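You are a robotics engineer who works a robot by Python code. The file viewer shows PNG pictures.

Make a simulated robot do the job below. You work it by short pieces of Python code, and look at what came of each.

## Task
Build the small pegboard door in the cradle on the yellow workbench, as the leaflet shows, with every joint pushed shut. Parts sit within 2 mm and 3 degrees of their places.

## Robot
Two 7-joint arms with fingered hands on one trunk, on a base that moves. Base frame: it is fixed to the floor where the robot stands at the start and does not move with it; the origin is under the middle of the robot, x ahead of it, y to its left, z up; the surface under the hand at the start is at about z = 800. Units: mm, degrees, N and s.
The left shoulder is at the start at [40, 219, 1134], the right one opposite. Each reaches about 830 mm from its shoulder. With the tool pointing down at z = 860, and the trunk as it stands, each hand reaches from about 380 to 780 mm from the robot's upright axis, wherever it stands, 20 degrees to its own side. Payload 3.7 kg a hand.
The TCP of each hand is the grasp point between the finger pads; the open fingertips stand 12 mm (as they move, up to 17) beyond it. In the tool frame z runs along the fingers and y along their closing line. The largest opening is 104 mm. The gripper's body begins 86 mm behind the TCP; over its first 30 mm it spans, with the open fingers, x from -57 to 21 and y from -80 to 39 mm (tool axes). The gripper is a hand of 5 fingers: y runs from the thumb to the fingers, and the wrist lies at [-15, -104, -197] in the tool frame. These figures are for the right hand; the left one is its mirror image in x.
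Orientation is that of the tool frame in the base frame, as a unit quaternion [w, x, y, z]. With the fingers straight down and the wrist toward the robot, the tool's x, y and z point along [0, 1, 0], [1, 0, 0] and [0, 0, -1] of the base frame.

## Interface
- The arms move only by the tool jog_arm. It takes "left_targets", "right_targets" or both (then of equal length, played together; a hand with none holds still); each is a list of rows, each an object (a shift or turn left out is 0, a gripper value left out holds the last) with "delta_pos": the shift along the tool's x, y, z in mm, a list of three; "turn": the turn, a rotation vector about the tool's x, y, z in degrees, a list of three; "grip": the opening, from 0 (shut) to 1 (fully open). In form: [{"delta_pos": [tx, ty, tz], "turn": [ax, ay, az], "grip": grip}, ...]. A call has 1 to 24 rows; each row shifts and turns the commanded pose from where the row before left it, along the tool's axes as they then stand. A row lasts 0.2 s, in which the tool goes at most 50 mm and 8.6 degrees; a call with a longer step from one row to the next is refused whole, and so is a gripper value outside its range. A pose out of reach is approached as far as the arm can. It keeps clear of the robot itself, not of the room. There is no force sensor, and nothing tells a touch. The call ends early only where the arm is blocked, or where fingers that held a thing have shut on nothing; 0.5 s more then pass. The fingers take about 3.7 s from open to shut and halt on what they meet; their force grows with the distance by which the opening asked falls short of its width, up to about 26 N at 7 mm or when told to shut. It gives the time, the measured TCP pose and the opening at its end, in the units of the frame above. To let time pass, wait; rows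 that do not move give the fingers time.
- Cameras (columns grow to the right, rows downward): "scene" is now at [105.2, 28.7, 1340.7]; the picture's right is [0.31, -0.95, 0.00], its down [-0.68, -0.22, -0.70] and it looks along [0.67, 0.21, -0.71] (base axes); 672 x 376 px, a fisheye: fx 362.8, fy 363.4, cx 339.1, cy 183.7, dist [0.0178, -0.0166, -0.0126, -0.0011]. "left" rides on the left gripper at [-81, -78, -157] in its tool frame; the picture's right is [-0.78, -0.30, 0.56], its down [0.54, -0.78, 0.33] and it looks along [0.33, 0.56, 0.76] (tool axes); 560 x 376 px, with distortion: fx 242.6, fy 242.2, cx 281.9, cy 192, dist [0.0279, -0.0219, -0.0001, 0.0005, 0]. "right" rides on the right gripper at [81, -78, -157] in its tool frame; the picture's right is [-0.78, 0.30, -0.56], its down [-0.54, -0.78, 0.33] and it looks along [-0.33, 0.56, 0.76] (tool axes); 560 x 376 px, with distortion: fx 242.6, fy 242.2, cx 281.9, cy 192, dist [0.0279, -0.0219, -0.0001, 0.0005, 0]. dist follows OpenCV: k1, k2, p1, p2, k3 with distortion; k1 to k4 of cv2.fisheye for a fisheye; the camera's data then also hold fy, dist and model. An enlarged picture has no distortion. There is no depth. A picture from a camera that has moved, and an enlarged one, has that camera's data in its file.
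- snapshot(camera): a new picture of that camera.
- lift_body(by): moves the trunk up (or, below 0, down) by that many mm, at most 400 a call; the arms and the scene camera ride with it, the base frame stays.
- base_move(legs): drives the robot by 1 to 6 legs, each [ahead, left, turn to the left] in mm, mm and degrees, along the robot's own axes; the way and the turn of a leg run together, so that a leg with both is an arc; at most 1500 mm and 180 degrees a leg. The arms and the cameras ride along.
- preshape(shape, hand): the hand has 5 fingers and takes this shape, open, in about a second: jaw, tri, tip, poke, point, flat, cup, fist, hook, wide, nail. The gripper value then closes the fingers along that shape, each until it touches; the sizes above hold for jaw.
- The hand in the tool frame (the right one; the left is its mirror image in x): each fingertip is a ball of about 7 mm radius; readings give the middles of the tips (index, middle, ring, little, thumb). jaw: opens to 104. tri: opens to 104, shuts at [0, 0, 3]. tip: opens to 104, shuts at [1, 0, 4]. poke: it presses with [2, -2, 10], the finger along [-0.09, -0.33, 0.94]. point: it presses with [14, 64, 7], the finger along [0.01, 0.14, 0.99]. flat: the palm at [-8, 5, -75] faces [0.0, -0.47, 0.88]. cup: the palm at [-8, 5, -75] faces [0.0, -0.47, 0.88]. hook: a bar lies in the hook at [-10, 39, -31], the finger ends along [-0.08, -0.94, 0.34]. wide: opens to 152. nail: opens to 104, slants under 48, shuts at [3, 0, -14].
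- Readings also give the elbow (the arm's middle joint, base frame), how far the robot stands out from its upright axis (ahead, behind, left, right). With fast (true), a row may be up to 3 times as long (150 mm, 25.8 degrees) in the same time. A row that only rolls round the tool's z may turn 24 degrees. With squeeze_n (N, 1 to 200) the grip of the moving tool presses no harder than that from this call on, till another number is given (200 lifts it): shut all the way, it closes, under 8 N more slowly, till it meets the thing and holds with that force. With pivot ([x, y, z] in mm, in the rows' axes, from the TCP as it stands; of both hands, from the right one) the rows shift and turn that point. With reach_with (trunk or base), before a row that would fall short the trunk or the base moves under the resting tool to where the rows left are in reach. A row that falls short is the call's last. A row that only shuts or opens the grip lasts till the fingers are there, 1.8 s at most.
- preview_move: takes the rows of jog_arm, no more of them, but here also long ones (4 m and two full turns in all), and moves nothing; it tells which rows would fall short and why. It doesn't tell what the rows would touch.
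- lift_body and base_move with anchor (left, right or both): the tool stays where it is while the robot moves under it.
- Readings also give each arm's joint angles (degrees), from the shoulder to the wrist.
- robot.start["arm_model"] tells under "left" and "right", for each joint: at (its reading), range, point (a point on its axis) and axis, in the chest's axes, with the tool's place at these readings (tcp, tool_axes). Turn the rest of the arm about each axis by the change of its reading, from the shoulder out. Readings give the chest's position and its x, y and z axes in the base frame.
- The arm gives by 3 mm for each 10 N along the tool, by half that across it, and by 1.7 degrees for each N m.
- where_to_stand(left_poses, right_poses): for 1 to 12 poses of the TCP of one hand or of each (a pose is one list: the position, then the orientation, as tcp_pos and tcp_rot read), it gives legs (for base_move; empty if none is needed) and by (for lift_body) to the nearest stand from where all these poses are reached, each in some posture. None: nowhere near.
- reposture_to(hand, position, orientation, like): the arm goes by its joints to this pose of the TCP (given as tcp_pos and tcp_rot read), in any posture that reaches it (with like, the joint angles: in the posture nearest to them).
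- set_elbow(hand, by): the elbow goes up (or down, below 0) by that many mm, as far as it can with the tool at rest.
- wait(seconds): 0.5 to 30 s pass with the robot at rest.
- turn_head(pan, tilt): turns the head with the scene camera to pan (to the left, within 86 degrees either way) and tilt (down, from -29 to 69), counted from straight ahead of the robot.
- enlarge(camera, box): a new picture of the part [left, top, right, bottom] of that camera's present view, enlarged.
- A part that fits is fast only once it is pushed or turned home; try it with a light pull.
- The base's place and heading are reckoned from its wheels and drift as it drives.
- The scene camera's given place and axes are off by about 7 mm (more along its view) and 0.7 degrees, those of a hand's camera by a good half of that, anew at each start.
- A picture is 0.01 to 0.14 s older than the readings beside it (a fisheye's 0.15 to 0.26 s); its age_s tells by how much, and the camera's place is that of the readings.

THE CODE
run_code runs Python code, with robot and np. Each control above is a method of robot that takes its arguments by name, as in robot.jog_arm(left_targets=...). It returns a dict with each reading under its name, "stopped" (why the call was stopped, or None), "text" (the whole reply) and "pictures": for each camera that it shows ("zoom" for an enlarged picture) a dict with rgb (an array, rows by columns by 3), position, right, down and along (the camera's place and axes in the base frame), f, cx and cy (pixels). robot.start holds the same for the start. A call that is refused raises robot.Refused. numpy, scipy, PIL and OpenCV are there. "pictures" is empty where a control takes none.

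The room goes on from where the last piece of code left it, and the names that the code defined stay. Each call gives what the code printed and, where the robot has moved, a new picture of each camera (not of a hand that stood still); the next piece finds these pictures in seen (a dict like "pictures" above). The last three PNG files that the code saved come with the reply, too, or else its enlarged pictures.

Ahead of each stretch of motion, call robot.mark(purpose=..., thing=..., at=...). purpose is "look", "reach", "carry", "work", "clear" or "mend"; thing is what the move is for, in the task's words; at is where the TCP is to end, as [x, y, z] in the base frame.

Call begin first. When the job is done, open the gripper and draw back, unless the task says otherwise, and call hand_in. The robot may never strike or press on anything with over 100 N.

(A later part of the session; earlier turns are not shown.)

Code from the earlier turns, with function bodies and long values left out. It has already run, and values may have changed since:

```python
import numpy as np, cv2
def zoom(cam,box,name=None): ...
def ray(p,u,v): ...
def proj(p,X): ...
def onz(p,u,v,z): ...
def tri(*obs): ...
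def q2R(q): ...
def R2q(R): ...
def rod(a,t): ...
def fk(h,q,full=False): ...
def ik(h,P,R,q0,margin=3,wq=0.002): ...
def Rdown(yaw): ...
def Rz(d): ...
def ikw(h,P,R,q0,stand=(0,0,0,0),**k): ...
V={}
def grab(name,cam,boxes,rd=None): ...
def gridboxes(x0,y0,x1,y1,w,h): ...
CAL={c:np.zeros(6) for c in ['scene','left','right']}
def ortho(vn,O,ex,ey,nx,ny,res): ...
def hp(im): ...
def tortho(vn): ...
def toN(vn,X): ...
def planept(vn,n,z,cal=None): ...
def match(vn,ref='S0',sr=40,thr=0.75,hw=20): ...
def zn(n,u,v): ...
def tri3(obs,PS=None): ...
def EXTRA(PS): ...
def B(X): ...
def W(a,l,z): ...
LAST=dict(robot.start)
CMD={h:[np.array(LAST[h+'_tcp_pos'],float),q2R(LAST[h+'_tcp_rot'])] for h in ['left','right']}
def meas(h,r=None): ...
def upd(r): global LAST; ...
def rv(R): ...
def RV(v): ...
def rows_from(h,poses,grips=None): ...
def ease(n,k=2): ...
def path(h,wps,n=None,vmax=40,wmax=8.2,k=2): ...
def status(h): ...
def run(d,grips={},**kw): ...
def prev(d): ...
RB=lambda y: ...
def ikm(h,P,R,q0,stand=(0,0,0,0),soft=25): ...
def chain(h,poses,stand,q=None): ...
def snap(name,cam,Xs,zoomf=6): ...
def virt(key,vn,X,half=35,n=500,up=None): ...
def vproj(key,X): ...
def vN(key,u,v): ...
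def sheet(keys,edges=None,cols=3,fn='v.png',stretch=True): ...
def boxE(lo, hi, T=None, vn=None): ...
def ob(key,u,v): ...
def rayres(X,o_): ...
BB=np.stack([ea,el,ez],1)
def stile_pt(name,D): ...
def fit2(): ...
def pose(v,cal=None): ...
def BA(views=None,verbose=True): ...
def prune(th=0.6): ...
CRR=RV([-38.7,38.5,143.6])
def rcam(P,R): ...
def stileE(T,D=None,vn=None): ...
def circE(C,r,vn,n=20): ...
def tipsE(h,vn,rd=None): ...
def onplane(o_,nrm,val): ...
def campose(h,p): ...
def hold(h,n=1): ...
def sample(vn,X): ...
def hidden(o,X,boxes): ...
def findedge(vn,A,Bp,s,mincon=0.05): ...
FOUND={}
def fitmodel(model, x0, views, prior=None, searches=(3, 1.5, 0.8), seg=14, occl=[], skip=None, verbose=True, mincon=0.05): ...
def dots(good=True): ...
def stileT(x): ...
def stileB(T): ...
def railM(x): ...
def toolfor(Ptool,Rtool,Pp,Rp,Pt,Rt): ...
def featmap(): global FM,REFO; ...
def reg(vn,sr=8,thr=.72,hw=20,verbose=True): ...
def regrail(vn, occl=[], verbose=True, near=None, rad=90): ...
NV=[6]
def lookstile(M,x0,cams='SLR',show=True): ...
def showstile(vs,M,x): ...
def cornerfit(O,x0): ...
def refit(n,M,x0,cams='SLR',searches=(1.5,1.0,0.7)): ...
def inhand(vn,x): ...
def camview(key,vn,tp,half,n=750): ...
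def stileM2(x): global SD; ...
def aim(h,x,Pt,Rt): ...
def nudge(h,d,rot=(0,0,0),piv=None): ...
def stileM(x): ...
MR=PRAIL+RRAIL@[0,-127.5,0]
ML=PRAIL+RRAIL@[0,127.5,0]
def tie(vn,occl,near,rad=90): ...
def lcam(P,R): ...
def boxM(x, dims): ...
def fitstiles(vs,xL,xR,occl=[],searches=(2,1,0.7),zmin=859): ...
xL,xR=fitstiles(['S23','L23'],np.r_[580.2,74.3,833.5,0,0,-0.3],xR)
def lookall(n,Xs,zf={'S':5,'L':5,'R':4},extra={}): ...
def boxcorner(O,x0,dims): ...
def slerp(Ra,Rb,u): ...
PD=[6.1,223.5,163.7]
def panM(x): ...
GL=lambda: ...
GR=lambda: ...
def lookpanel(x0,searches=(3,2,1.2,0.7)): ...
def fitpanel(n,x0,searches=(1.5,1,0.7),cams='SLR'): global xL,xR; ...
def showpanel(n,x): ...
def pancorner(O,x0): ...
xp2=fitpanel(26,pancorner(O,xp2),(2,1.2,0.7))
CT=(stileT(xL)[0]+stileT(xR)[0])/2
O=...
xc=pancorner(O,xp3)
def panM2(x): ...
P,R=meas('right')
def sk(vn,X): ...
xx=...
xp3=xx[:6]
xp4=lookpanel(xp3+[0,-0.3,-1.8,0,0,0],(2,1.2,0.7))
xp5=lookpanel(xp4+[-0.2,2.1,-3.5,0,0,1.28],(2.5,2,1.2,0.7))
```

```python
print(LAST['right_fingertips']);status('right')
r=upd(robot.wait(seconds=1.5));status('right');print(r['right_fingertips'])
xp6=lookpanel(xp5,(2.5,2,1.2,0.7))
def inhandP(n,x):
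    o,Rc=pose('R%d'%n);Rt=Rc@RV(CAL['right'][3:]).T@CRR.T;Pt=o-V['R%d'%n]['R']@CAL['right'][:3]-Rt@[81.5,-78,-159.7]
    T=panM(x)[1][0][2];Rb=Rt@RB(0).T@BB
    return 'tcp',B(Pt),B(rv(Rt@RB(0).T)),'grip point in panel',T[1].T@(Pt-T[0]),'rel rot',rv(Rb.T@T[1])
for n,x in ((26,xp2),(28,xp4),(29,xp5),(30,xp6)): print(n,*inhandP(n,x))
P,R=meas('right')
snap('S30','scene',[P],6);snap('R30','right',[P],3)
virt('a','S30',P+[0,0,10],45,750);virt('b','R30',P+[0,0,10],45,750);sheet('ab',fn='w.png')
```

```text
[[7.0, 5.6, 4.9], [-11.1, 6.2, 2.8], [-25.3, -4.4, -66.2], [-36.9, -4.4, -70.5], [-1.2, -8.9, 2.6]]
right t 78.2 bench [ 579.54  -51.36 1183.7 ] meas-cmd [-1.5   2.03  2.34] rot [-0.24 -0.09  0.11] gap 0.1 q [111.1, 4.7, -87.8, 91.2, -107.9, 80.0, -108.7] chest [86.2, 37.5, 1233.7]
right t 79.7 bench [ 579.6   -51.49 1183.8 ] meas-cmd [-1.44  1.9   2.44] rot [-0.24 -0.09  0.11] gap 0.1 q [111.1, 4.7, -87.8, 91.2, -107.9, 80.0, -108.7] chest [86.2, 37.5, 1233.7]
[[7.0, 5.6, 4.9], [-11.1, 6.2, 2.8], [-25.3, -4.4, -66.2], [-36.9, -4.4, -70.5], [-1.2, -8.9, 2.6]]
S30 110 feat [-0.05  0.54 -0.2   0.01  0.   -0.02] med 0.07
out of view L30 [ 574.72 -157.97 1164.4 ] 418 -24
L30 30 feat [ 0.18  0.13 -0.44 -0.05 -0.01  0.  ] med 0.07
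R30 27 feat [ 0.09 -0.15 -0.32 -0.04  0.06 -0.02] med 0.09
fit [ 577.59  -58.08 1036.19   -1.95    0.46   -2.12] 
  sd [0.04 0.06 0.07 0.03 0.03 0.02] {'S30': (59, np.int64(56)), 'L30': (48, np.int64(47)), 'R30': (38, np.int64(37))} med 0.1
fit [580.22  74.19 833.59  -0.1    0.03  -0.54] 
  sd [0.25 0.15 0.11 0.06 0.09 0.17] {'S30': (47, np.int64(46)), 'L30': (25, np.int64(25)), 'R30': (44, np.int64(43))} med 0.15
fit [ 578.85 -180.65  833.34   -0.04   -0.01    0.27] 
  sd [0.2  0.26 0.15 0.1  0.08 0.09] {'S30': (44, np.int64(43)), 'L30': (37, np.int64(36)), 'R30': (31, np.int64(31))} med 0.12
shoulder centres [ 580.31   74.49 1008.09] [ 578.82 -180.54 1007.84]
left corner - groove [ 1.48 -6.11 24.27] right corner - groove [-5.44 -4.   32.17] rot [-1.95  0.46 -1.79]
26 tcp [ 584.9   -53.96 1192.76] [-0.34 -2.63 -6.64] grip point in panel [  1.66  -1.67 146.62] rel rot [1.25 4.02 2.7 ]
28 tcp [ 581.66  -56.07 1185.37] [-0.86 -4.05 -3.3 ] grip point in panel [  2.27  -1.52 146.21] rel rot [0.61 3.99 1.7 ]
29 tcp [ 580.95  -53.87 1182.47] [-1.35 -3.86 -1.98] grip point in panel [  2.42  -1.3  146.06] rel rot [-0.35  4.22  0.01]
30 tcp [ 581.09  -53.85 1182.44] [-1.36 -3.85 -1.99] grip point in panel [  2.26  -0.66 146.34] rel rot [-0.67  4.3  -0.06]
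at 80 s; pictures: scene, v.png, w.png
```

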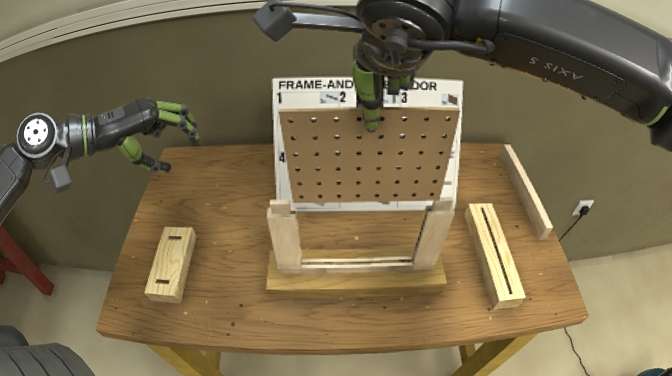

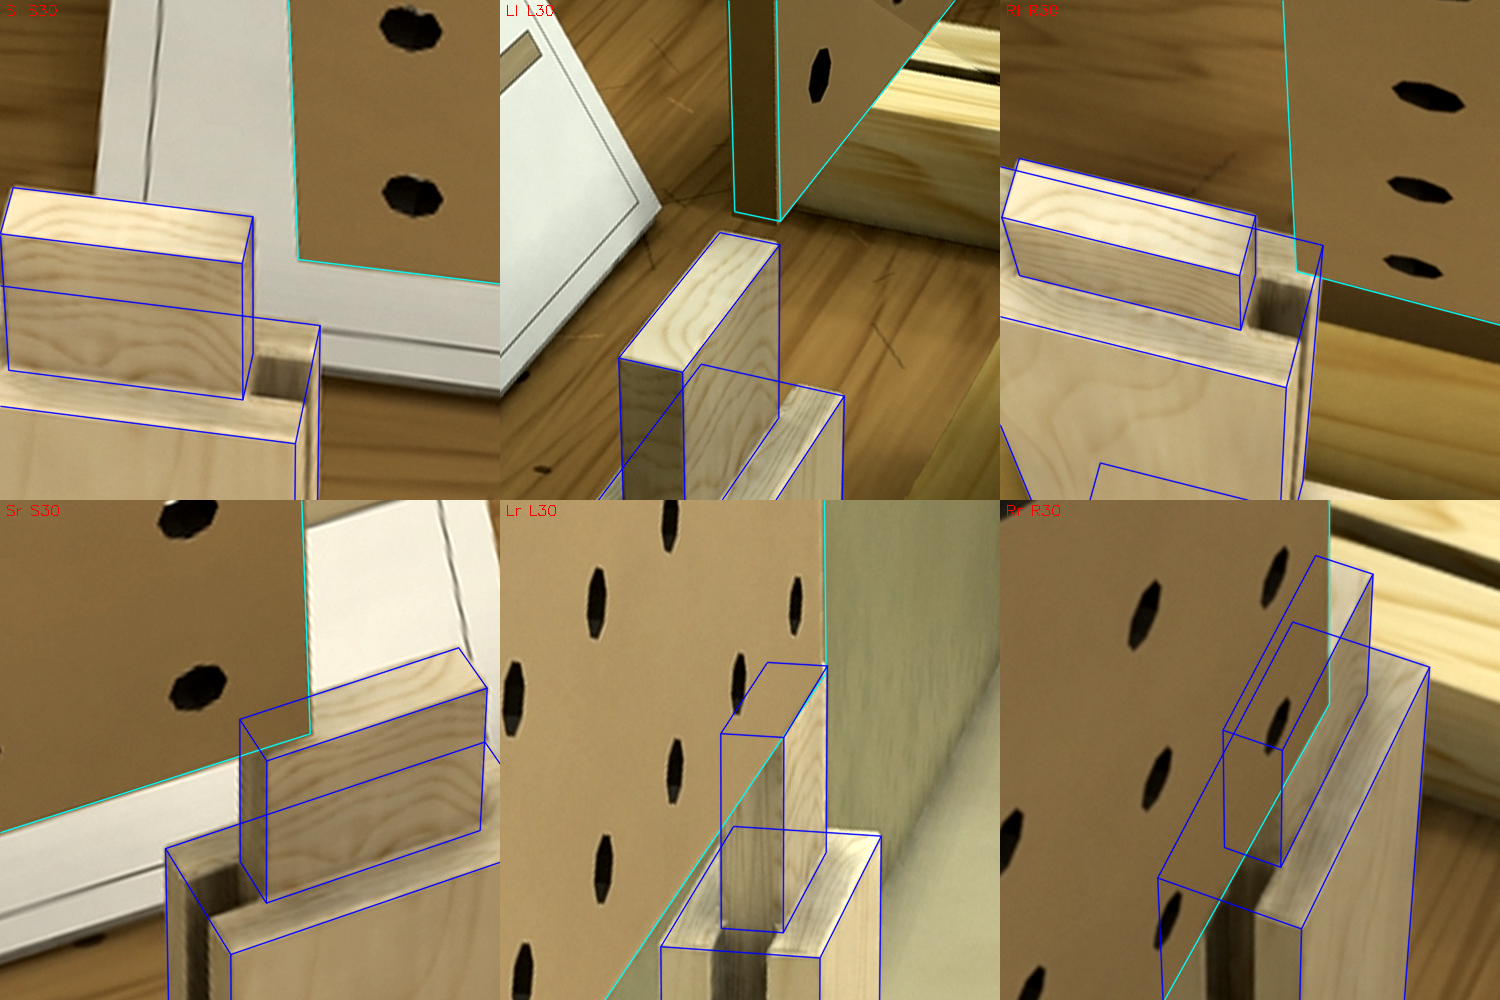

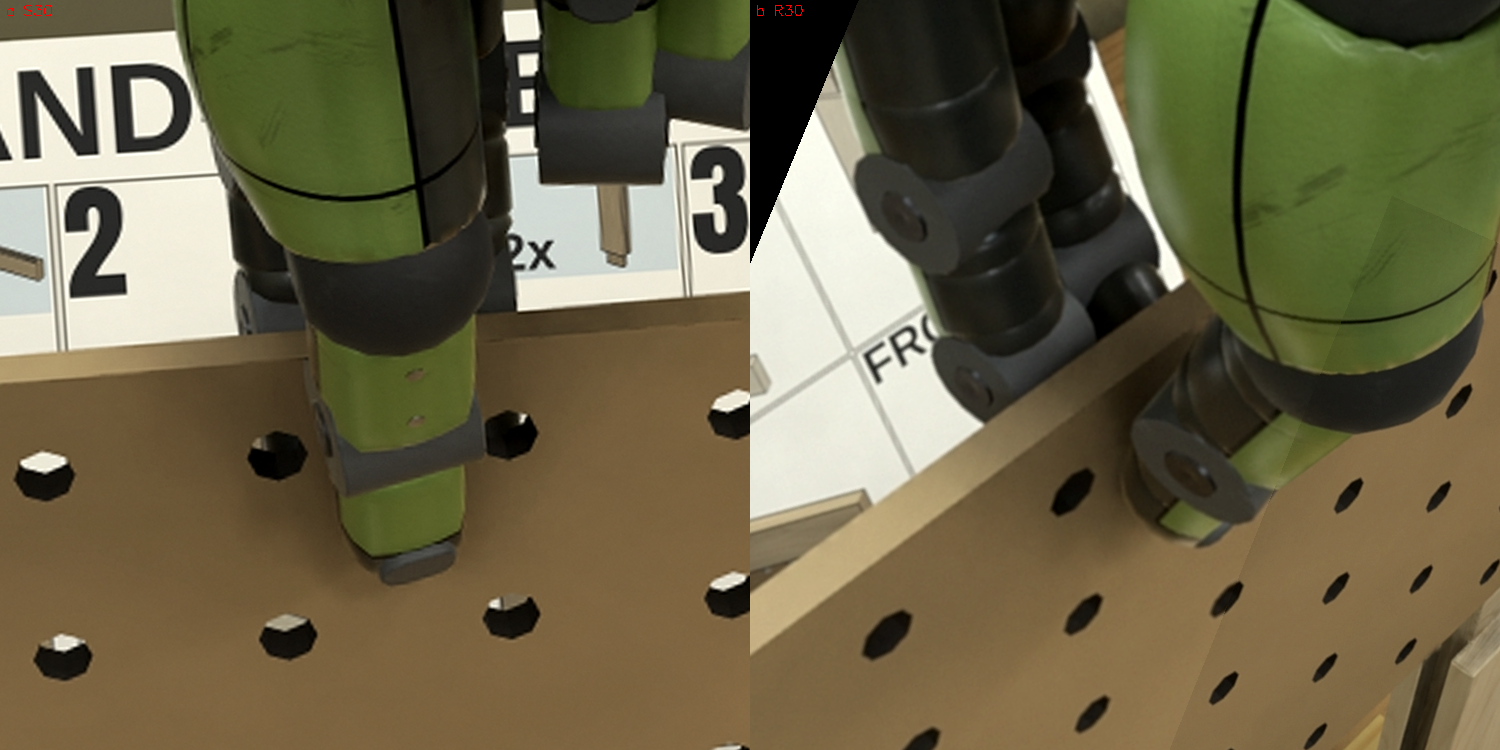

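```python
xp=xp6
for i in range(2):
    r=upd(robot.wait(seconds=1.5));print(r['time_s'],r['right_fingertips'])
    xp=lookpanel(xp,(2.5,2,1.2,0.7));print(NV[0],*inhandP(NV[0],xp))
```

```text
81.2 [[9.2, 4.0, 3.8], [-11.2, 6.0, 4.0], [-25.3, -4.4, -66.2], [-36.9, -4.4, -70.5], [-1.8, -8.9, 2.8]]
S31 110 feat [-0.13  0.63 -0.17  0.01  0.01 -0.02] med 0.07
out of view L31 [ 574.8 -158.7 1164.7] 418 -24
L31 30 feat [ 0.21  0.25 -0.27 -0.04 -0.   -0.  ] med 0.07
R31 26 feat [ 0.19 -0.05 -0.35 -0.03  0.05 -0.01] med 0.09
fit [ 576.11  -55.14 1036.53   -1.48   -0.09   -1.62] 
  sd [0.09 0.19 0.13 0.08 0.06 0.06] {'S31': (25, np.int64(15)), 'L31': (23, np.int64(22)), 'R31': (14, np.int64(10))} med 0.21
fit [580.33  74.15 833.52  -0.12   0.01  -0.46] 
  sd [0.25 0.15 0.11 0.06 0.08 0.16] {'S31': (47, np.int64(46)), 'L31': (25, np.int64(25)), 'R31': (39, np.int64(36))} med 0.14
fit [ 578.89 -180.71  833.27   -0.07   -0.03    0.25] 
  sd [0.2  0.26 0.15 0.1  0.08 0.1 ] {'S31': (43, np.int64(42)), 'L31': (35, np.int64(35)), 'R31': (30, np.int64(29))} med 0.12
shoulder centres [ 580.35   74.52 1008.02] [ 578.8  -180.49 1007.77]
left corner - groove [-1.   -3.14 25.62] right corner - groove [-5.93 -1.16 31.63] rot [-1.48 -0.09 -1.29]
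31 tcp [ 581.05  -53.94 1182.48] [-1.35 -3.85 -1.99] grip point in panel [  5.17  -2.44 145.93] rel rot [-0.18  3.76  0.42]
82.7 [[8.9, 5.3, 4.3], [-11.2, 6.0, 4.0], [-25.3, -4.4, -66.2], [-36.9, -4.4, -70.5], [-1.8, -8.9, 2.8]]
S32 110 feat [-0.36  0.54 -0.15  0.01  0.02 -0.03] med 0.07
out of view L32 [ 573.   -156.83 1164.19] 419 -25
L32 31 feat [ 0.19  0.23 -0.3  -0.04 -0.   -0.01] med 0.07
R32 28 feat [ 0.21  0.01 -0.4  -0.02  0.05 -0.01] med 0.08
fit [ 578.72  -53.4  1033.59   -0.53    0.42   -0.59] 
  sd [0.08 0.07 0.12 0.04 0.05 0.04] {'S32': (44, np.int64(36)), 'L32': (22, np.int64(18)), 'R32': (23, np.int64(20))} med 0.16
fit [580.35  74.11 833.59  -0.15  -0.01  -0.48] 
  sd [0.25 0.16 0.11 0.06 0.09 0.16] {'S32': (45, np.int64(44)), 'L32': (25, np.int64(25)), 'R32': (38, np.int64(33))} med 0.13
fit [ 578.82 -180.65  833.44   -0.07   -0.01    0.27] 
  sd [0.19 0.25 0.15 0.1  0.07 0.1 ] {'S32': (44, np.int64(43)), 'L32': (40, np.int64(39)), 'R32': (35, np.int64(33))} med 0.12
shoulder centres [ 580.31   74.57 1008.09] [ 578.79 -180.43 1007.94]
left corner - groove [-0.36 -1.38 24.46] right corner - groove [-1.3   0.44 26.7 ] rot [-0.53  0.42 -0.26]
32 tcp [ 581.    -53.96 1182.51] [-1.35 -3.86 -1.98] grip point in panel [  1.19  -1.93 148.92] rel rot [0.78 4.28 1.42]
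at 83 s; pictures: scene, v.png, w.png
```

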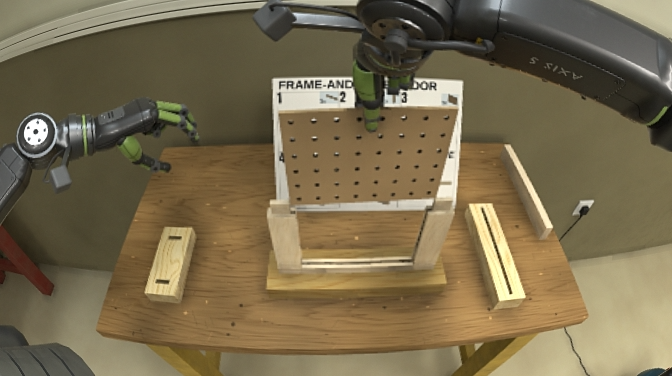

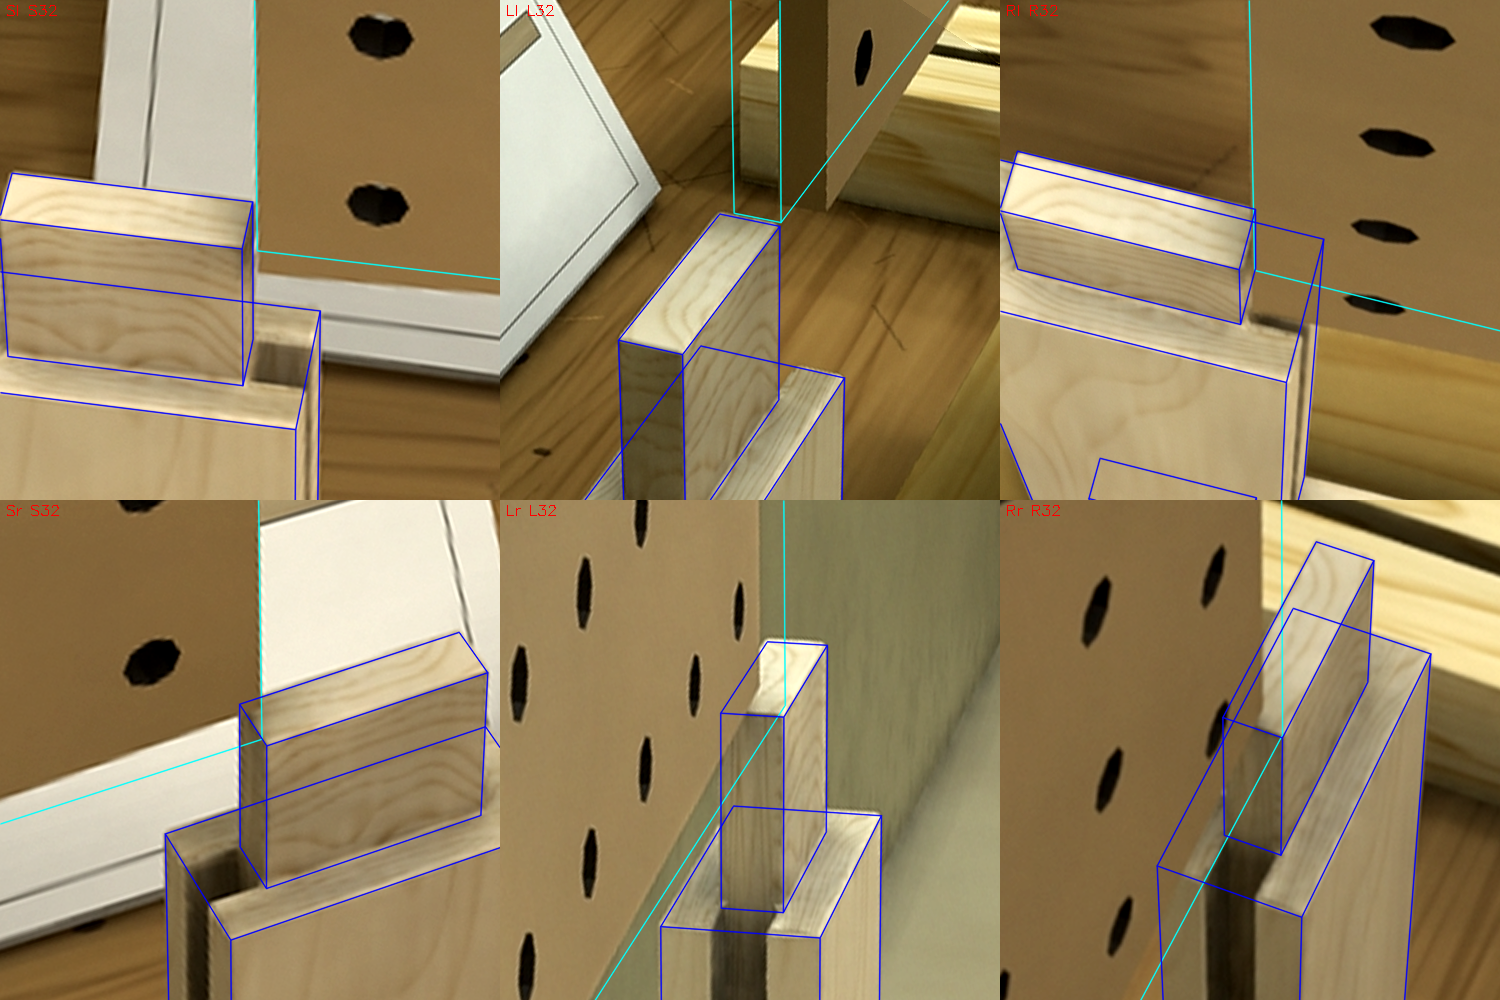

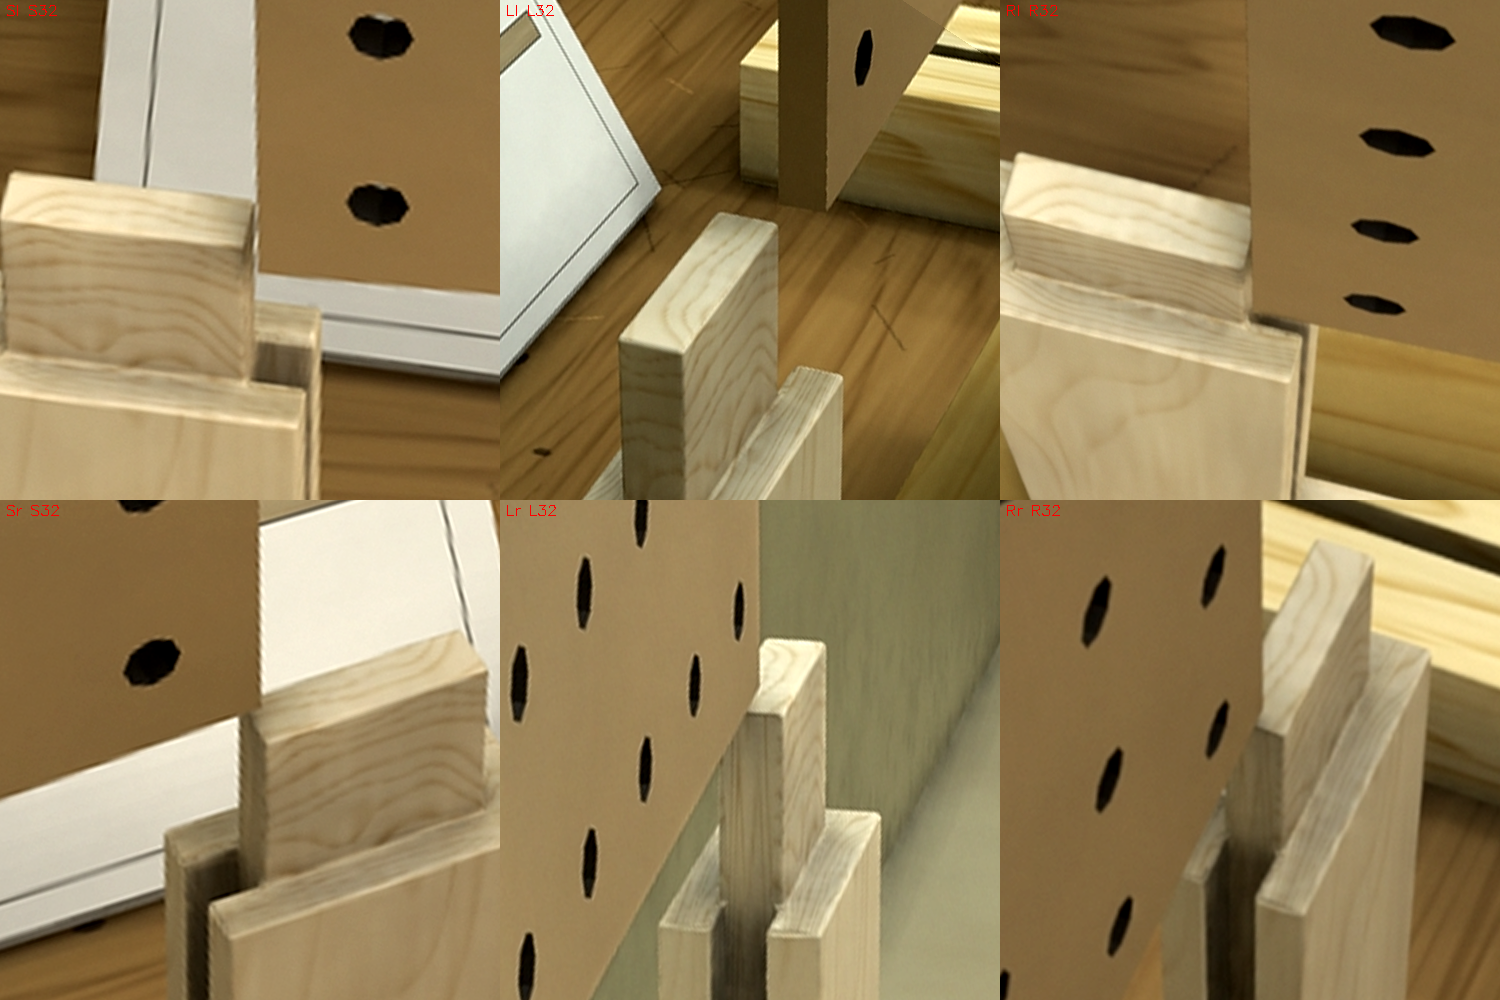

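```python
def robustpanel(n,x0):
    vs=[c+str(n) for c in 'SLR'];P,R=meas('right')
    def sk(vn,X):
        t=R.T@(X-P);return (t[2]<0 and -70<t[0]<30) or (vn[0]=='R' and t[0]<-60 and t[2]<110)
    oc=stileB(stileT(xL))+stileB(stileT(xR));g=np.array([2.2,-1.3,146.2]);G=W(*x0[:3])+BB@RV(x0[3:])@g;best=None
    for dr in [(0,0,0),(0,0,2.2),(0,0,-2.2),(1.2,0,2.2),(-1.2,0,-2.2),(1.2,0,4.4),(-1.2,0,-4.4),(1.5,0,0),(-1.5,0,0),(0,1.5,0),(0,-1.5,0)]:
        rr=x0[3:]+dr;xi=np.r_[B(G-BB@RV(rr)@g),rr]
        x=fitmodel(panM,xi,vs,prior=[5,5,5,3,3,3],searches=(3,1.8,1.0,0.7),skip=sk,occl=oc,verbose=False,seg=18)
        sc=sum(f[1] for vn in vs for f in FOUND[vn])
        if best is None or sc>best[0]: best=(sc,x,dr)
    print('best',best[0],best[2])
    return fitpanel(n,best[1],(1,0.7))
xa=robustpanel(31,xp6);print(31,*inhandP(31,xa))
xp7=robustpanel(32,xa);print(32,*inhandP(32,xp7))
```

```text
best 105 (1.2, 0, 4.4)
fit [ 577.36  -53.6  1036.16   -0.27    0.48    2.49] 
  sd [0.04 0.07 0.07 0.03 0.03 0.02] {'S31': (60, np.int64(57)), 'L31': (43, np.int64(43)), 'R31': (40, np.int64(39))} med 0.12
fit [580.39  74.11 833.56  -0.15  -0.02  -0.47] 
  sd [0.25 0.17 0.12 0.07 0.08 0.16] {'S31': (43, np.int64(42)), 'L31': (25, np.int64(25)), 'R31': (31, np.int64(28))} med 0.13
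fit [ 578.9  -180.71  833.44   -0.07   -0.03    0.25] 
  sd [0.18 0.25 0.14 0.1  0.07 0.09] {'S31': (44, np.int64(44)), 'L31': (44, np.int64(43)), 'R31': (40, np.int64(38))} med 0.12
shoulder centres [ 580.33   74.56 1008.06] [ 578.8  -180.5  1007.94]
left corner - groove [-7.74 -1.67 27.61] right corner - groove [ 3.33  0.41 28.72] rot [-0.27  0.48  2.82]
31 tcp [ 581.05  -53.94 1182.48] [-1.35 -3.85 -1.99] grip point in panel [  2.43  -1.15 146.35] rel rot [1.16 4.3  4.49]
best 103 (0, 0, 0)
fit [ 577.26  -54.36 1036.26   -0.51    0.5     1.61] 
  sd [0.04 0.06 0.07 0.03 0.03 0.02] {'S32': (60, np.int64(59)), 'L32': (43, np.int64(43)), 'R32': (40, np.int64(38))} med 0.13
fit [580.38  74.09 833.61  -0.17  -0.03  -0.46] 
  sd [0.25 0.16 0.11 0.06 0.08 0.16] {'S32': (44, np.int64(44)), 'L32': (25, np.int64(25)), 'R32': (36, np.int64(30))} med 0.12
fit [ 578.88 -180.68  833.57   -0.08   -0.04    0.27] 
  sd [0.18 0.25 0.14 0.1  0.07 0.09] {'S32': (44, np.int64(44)), 'L32': (44, np.int64(44)), 'R32': (38, np.int64(36))} med 0.12
shoulder centres [ 580.31   74.6  1008.1 ] [ 578.77 -180.42 1008.07]
left corner - groove [-6.1  -2.4  27.17] right corner - groove [ 1.55 -0.49 29.18] rot [-0.51  0.5   1.94]
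32 tcp [ 581.    -53.96 1182.51] [-1.35 -3.86 -1.98] grip point in panel [  2.45  -1.   146.27] rel rot [0.88 4.33 3.61]
at 83 s; pictures: v.png, w.png
```

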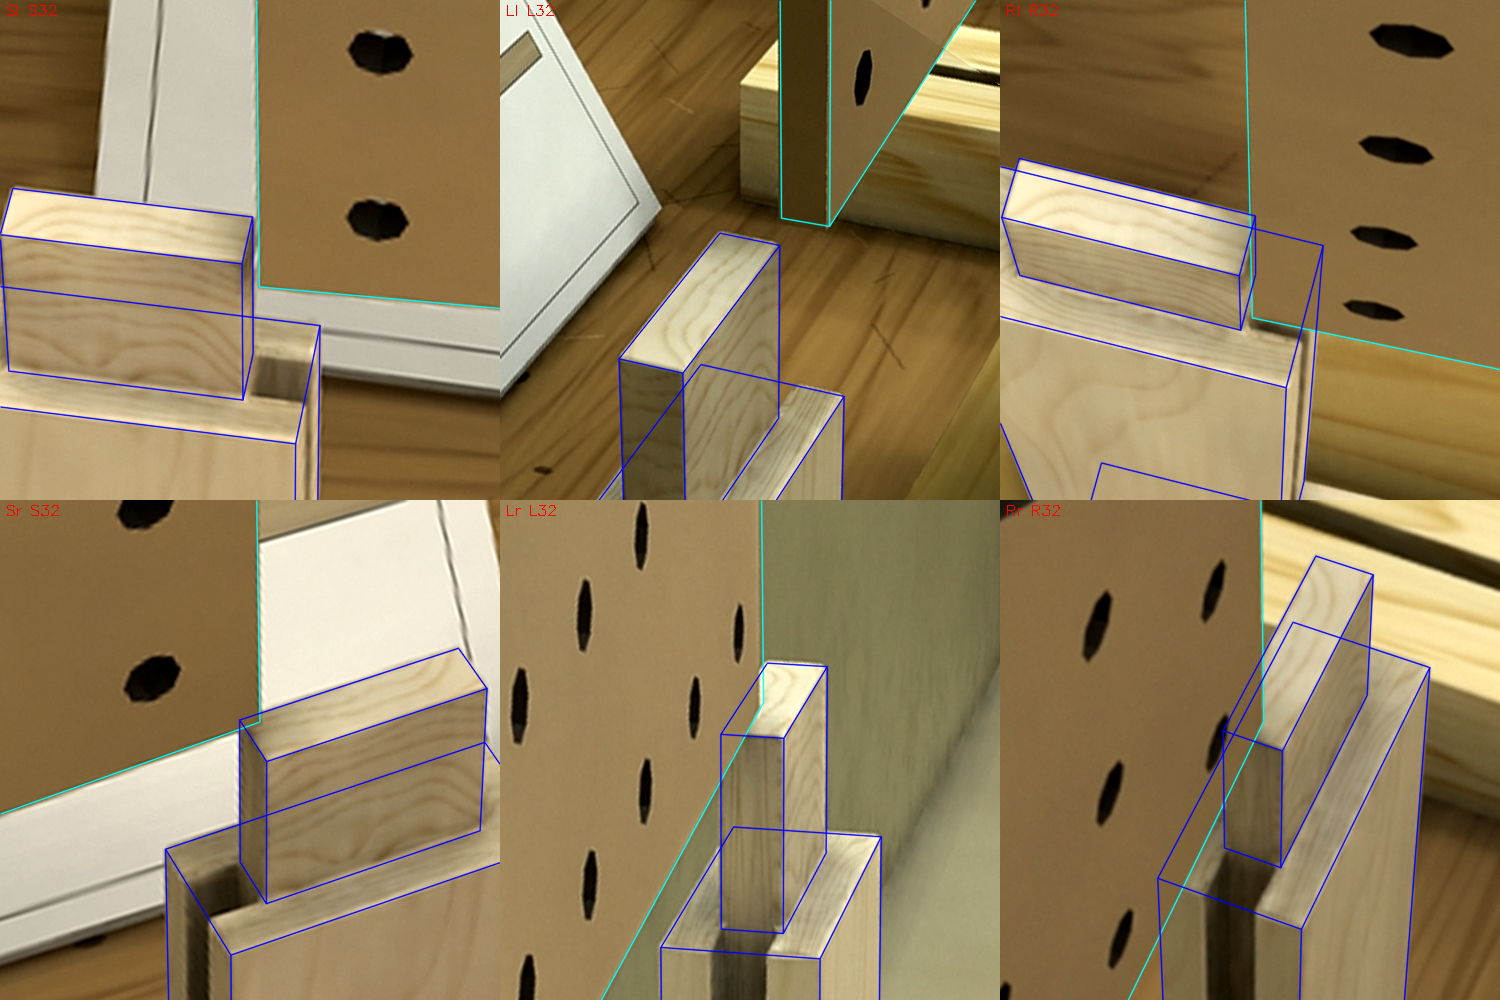

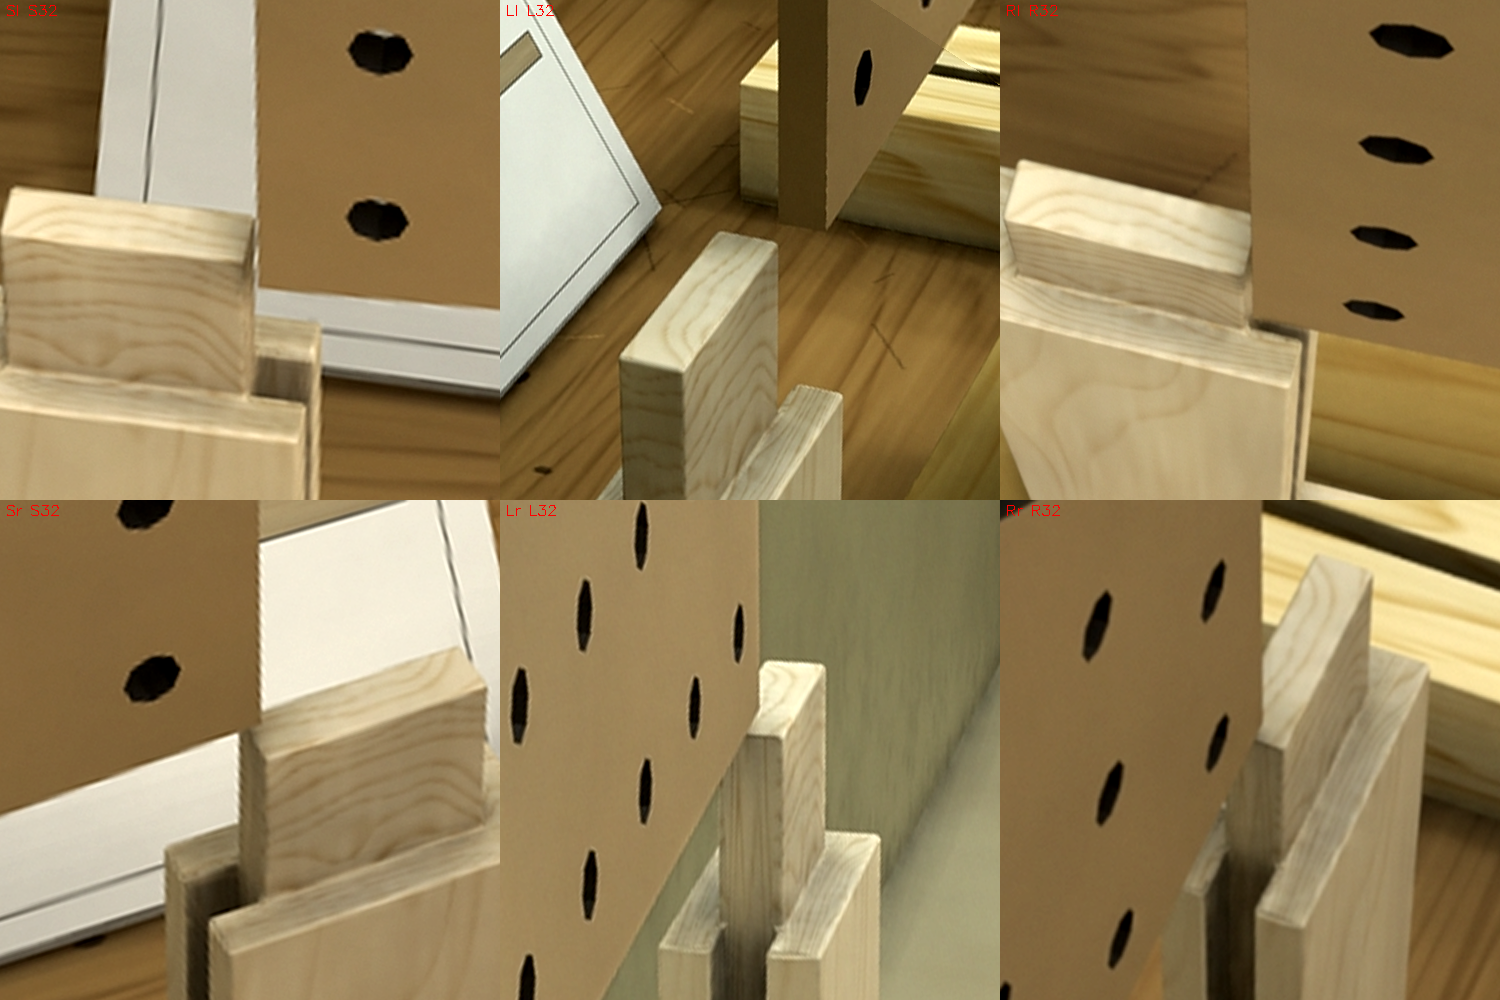

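```python
pv=W(*xp7[:3])
ps=[nudge('right',d,(0,0,y),pv) for d,y in [((1.3,0.9,-0.3),-0.9),((2.2,1.6,-1.2),-1.6),((2.2,2.0,-3.2),-1.55),((2.2,2.2,-5.5),-1.5),((2.2,2.2,-9.5),-1.4)]]
robot.mark(purpose='carry',thing='pegboard panel into the grooves',at=[float(x) for x in ps[-1][0]])
r=run({'right':ps});print(r['right_fingertips'])
def shoot(x0):
    NV[0]+=1;n=NV[0];T=panM(x0)[1][0][2];hi=[T[0]+T[1]@[0,s*105,125] for s in (1,-1)]
    for c,cam in (('S','scene'),('L','left'),('R','right')):
        vn=c+str(n)
        snap(vn,cam,[GL()+[0,0,10],GR()+[0,0,10]],6 if c=='S' else 5)
        snap(vn,cam,hi+[T[0]],4 if c=='S' else 3)
        snap(vn,cam,{'S':[ML+W(0,120,-55),MR+W(-90,60,-55)],'L':[ML+W(100,0,-55),ML+W(20,120,-55)],'R':[ML+W(100,-40,-55),MR+W(-90,60,-55)]}[c],3)
        reg(vn,verbose=False)
    return n
n=shoot(xp7+[2,2,-9,0,0,-2]);xp8=robustpanel(n,xp7+[2.2,1.6,-9.5,0,0,-1.9]);print(n,*inhandP(n,xp8))
```

```text
right t 83.9 bench [ 583.84  -49.54 1172.6 ] meas-cmd [0.58 1.74 0.74] rot [0.09 0.08 0.21] gap 0.1 q [110.4, 4.1, -88.7, 91.2, -108.8, 79.9, -106.8] chest [86.3, 37.5, 1233.7]
[[8.9, 5.3, 4.3], [-11.2, 6.0, 4.0], [-25.3, -4.4, -66.2], [-36.9, -4.4, -70.5], [-1.8, -8.9, 2.8]]
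best 77 (0, 0, 0)
fit [ 578.16  -51.2  1028.06   -0.02    0.77    0.56] 
  sd [0.05 0.06 0.07 0.03 0.03 0.03] {'S33': (59, np.int64(57)), 'L33': (38, np.int64(28)), 'R33': (30, np.int64(20))} med 0.12
fit [580.59  74.07 833.62  -0.35  -0.1   -0.32] 
  sd [0.24 0.19 0.13 0.07 0.08 0.15] {'S33': (36, np.int64(27)), 'L33': (24, np.int64(24)), 'R33': (33, np.int64(28))} med 0.11
fit [ 578.79 -180.66  833.53   -0.06   -0.01    0.25] 
  sd [0.19 0.26 0.16 0.1  0.07 0.1 ] {'S33': (43, np.int64(41)), 'L33': (37, np.int64(37)), 'R33': (36, np.int64(33))} med 0.13
shoulder centres [ 580.28   75.15 1008.12] [ 578.76 -180.49 1008.03]
left corner - groove [-3.12  0.25 19.91] right corner - groove [ 0.4   2.69 20.05] rot [-0.02  0.77  0.89]
33 tcp [ 582.61  -52.08 1172.35] [-1.07 -3.71 -3.17] grip point in panel [  2.51  -0.96 144.34] rel rot [1.05 4.46 3.74]
at 84 s; pictures: scene, right, v.png, w.png
```

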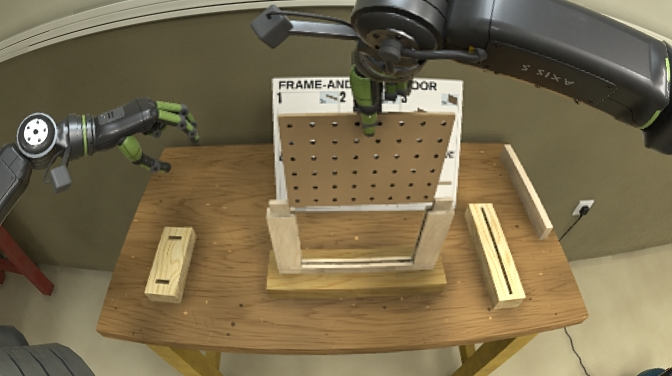

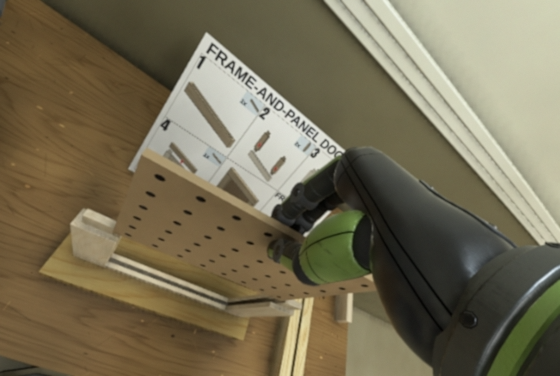

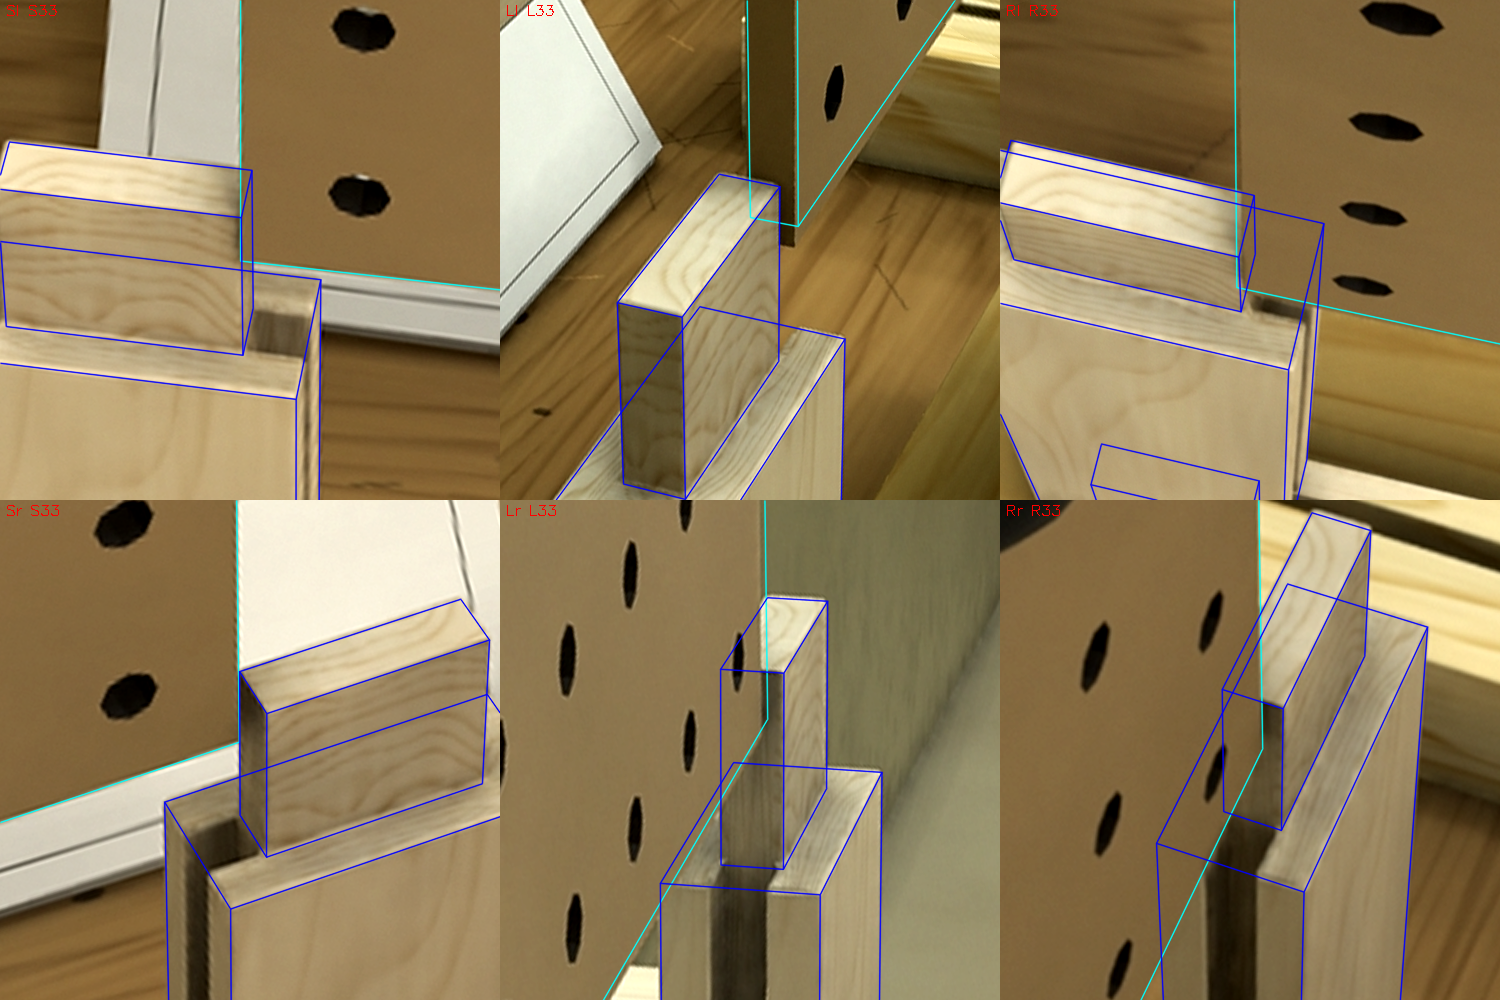

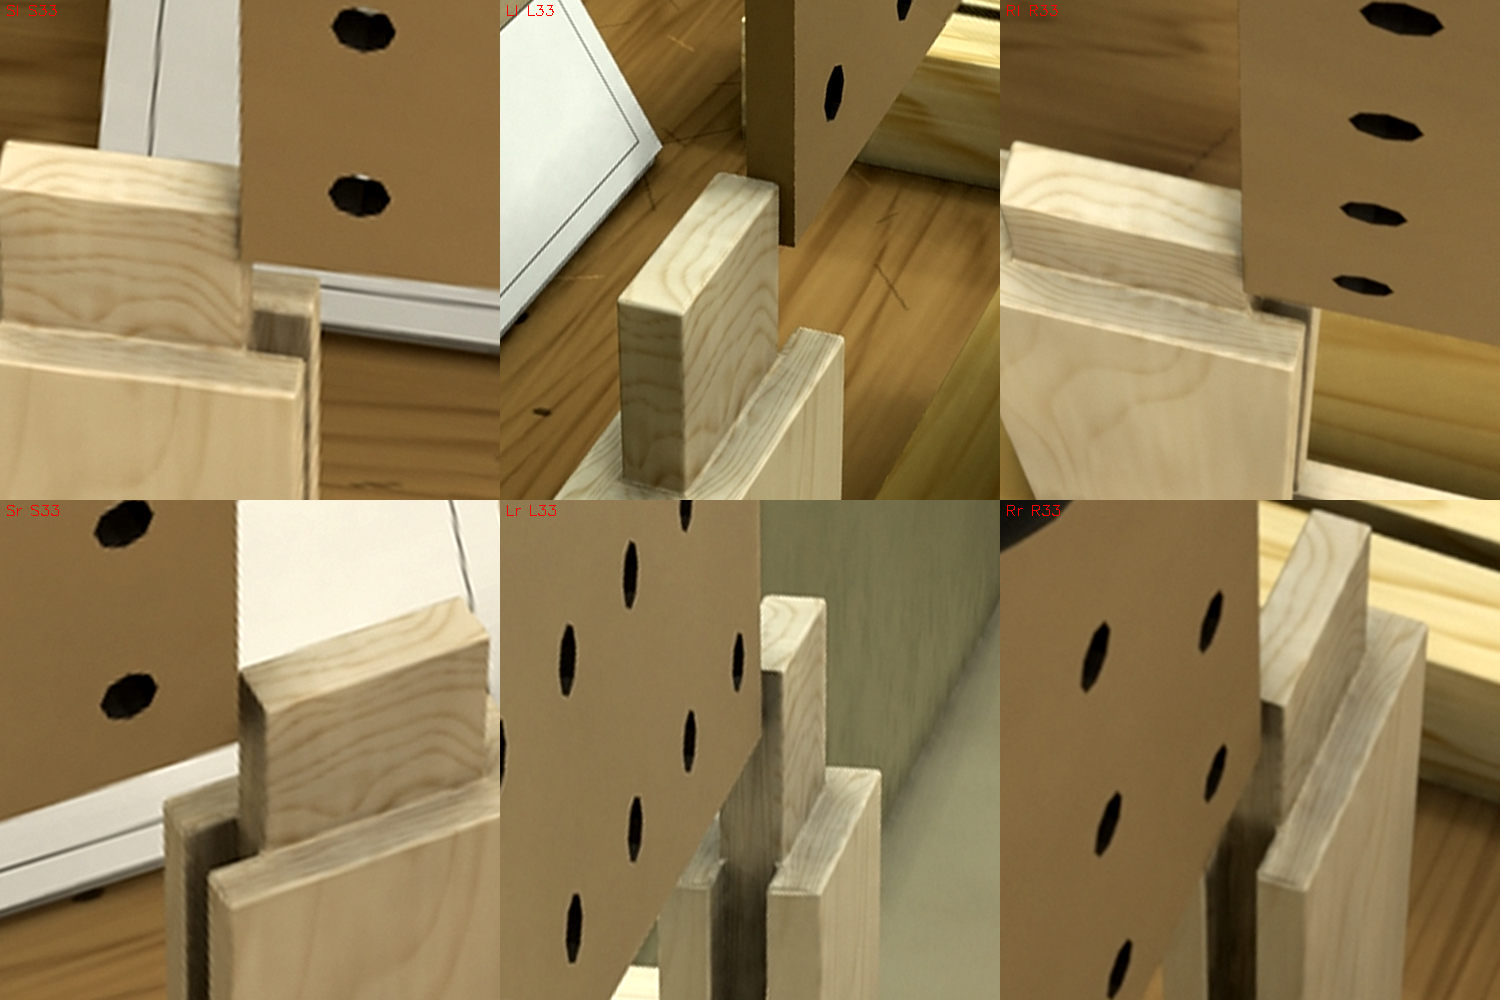

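```python
pv=W(*xp8[:3])-[0,0,2]
tg=nudge('right',(0.6,-1.2,-15.8),(0,1.6,-0.85),pv)
Pc,Rc=CMD['right']
ps=[(Pc+(tg[0]-Pc)*u,slerp(Rc,tg[1],u)) for u in (0.2,0.5,0.8,0.95,1.0)]
r=run({'right':ps});r=upd(robot.wait(seconds=0.5));print(r['right_fingertips'])
x0=np.r_[B(CT+[0,0,2.2]),-0.1,2.3,-0.3]
n=shoot(x0);xp9=robustpanel(n,x0);print(n,*inhandP(n,xp9))
```

```text
right t 86.0 bench [ 586.56  -52.57 1156.7 ] meas-cmd [-1.37  0.02  0.84] rot [ 0.03 -0.35  0.22] gap 0.1 q [109.0, 3.5, -89.8, 89.9, -109.2, 79.5, -106.6] chest [86.3, 37.6, 1233.7]
[[8.3, 3.8, 4.6], [-8.1, 6.1, 4.0], [-25.3, -4.4, -66.2], [-36.9, -4.4, -70.5], [-1.8, -8.9, 2.8]]
best 97 (1.2, 0, 4.4)
fit [ 578.39  -55.26 1010.97   -0.75    2.77    4.58] 
  sd [0.04 0.07 0.07 0.04 0.03 0.02] {'S34': (54, np.int64(36)), 'L34': (62, np.int64(62)), 'R34': (38, np.int64(37))} med 0.16
fit [580.42  74.55 833.62  -0.11  -0.04  -0.38] 
  sd [0.23 0.16 0.12 0.06 0.08 0.17] {'S34': (38, np.int64(38)), 'L34': (25, np.int64(25)), 'R34': (23, np.int64(22))} med 0.11
fit [ 578.89 -180.74  833.76   -0.11   -0.04    0.19] 
  sd [0.16 0.23 0.11 0.09 0.06 0.09] {'S34': (45, np.int64(45)), 'L34': (43, np.int64(43)), 'R34': (43, np.int64(43))} med 0.12
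shoulder centres [ 580.31   74.89 1008.12] [ 578.76 -180.41 1008.26]
left corner - groove [-10.78  -3.92   1.61] right corner - groove [ 8.49 -1.08  3.95] rot [-0.75  2.77  4.91]
34 tcp [ 587.62  -53.79 1156.95] [-1.21 -2.48 -4.08] grip point in panel [  2.17  -0.9  146.26] rel rot [0.46 5.18 8.71]
at 87 s; pictures: scene, right, v.png, w.png
```

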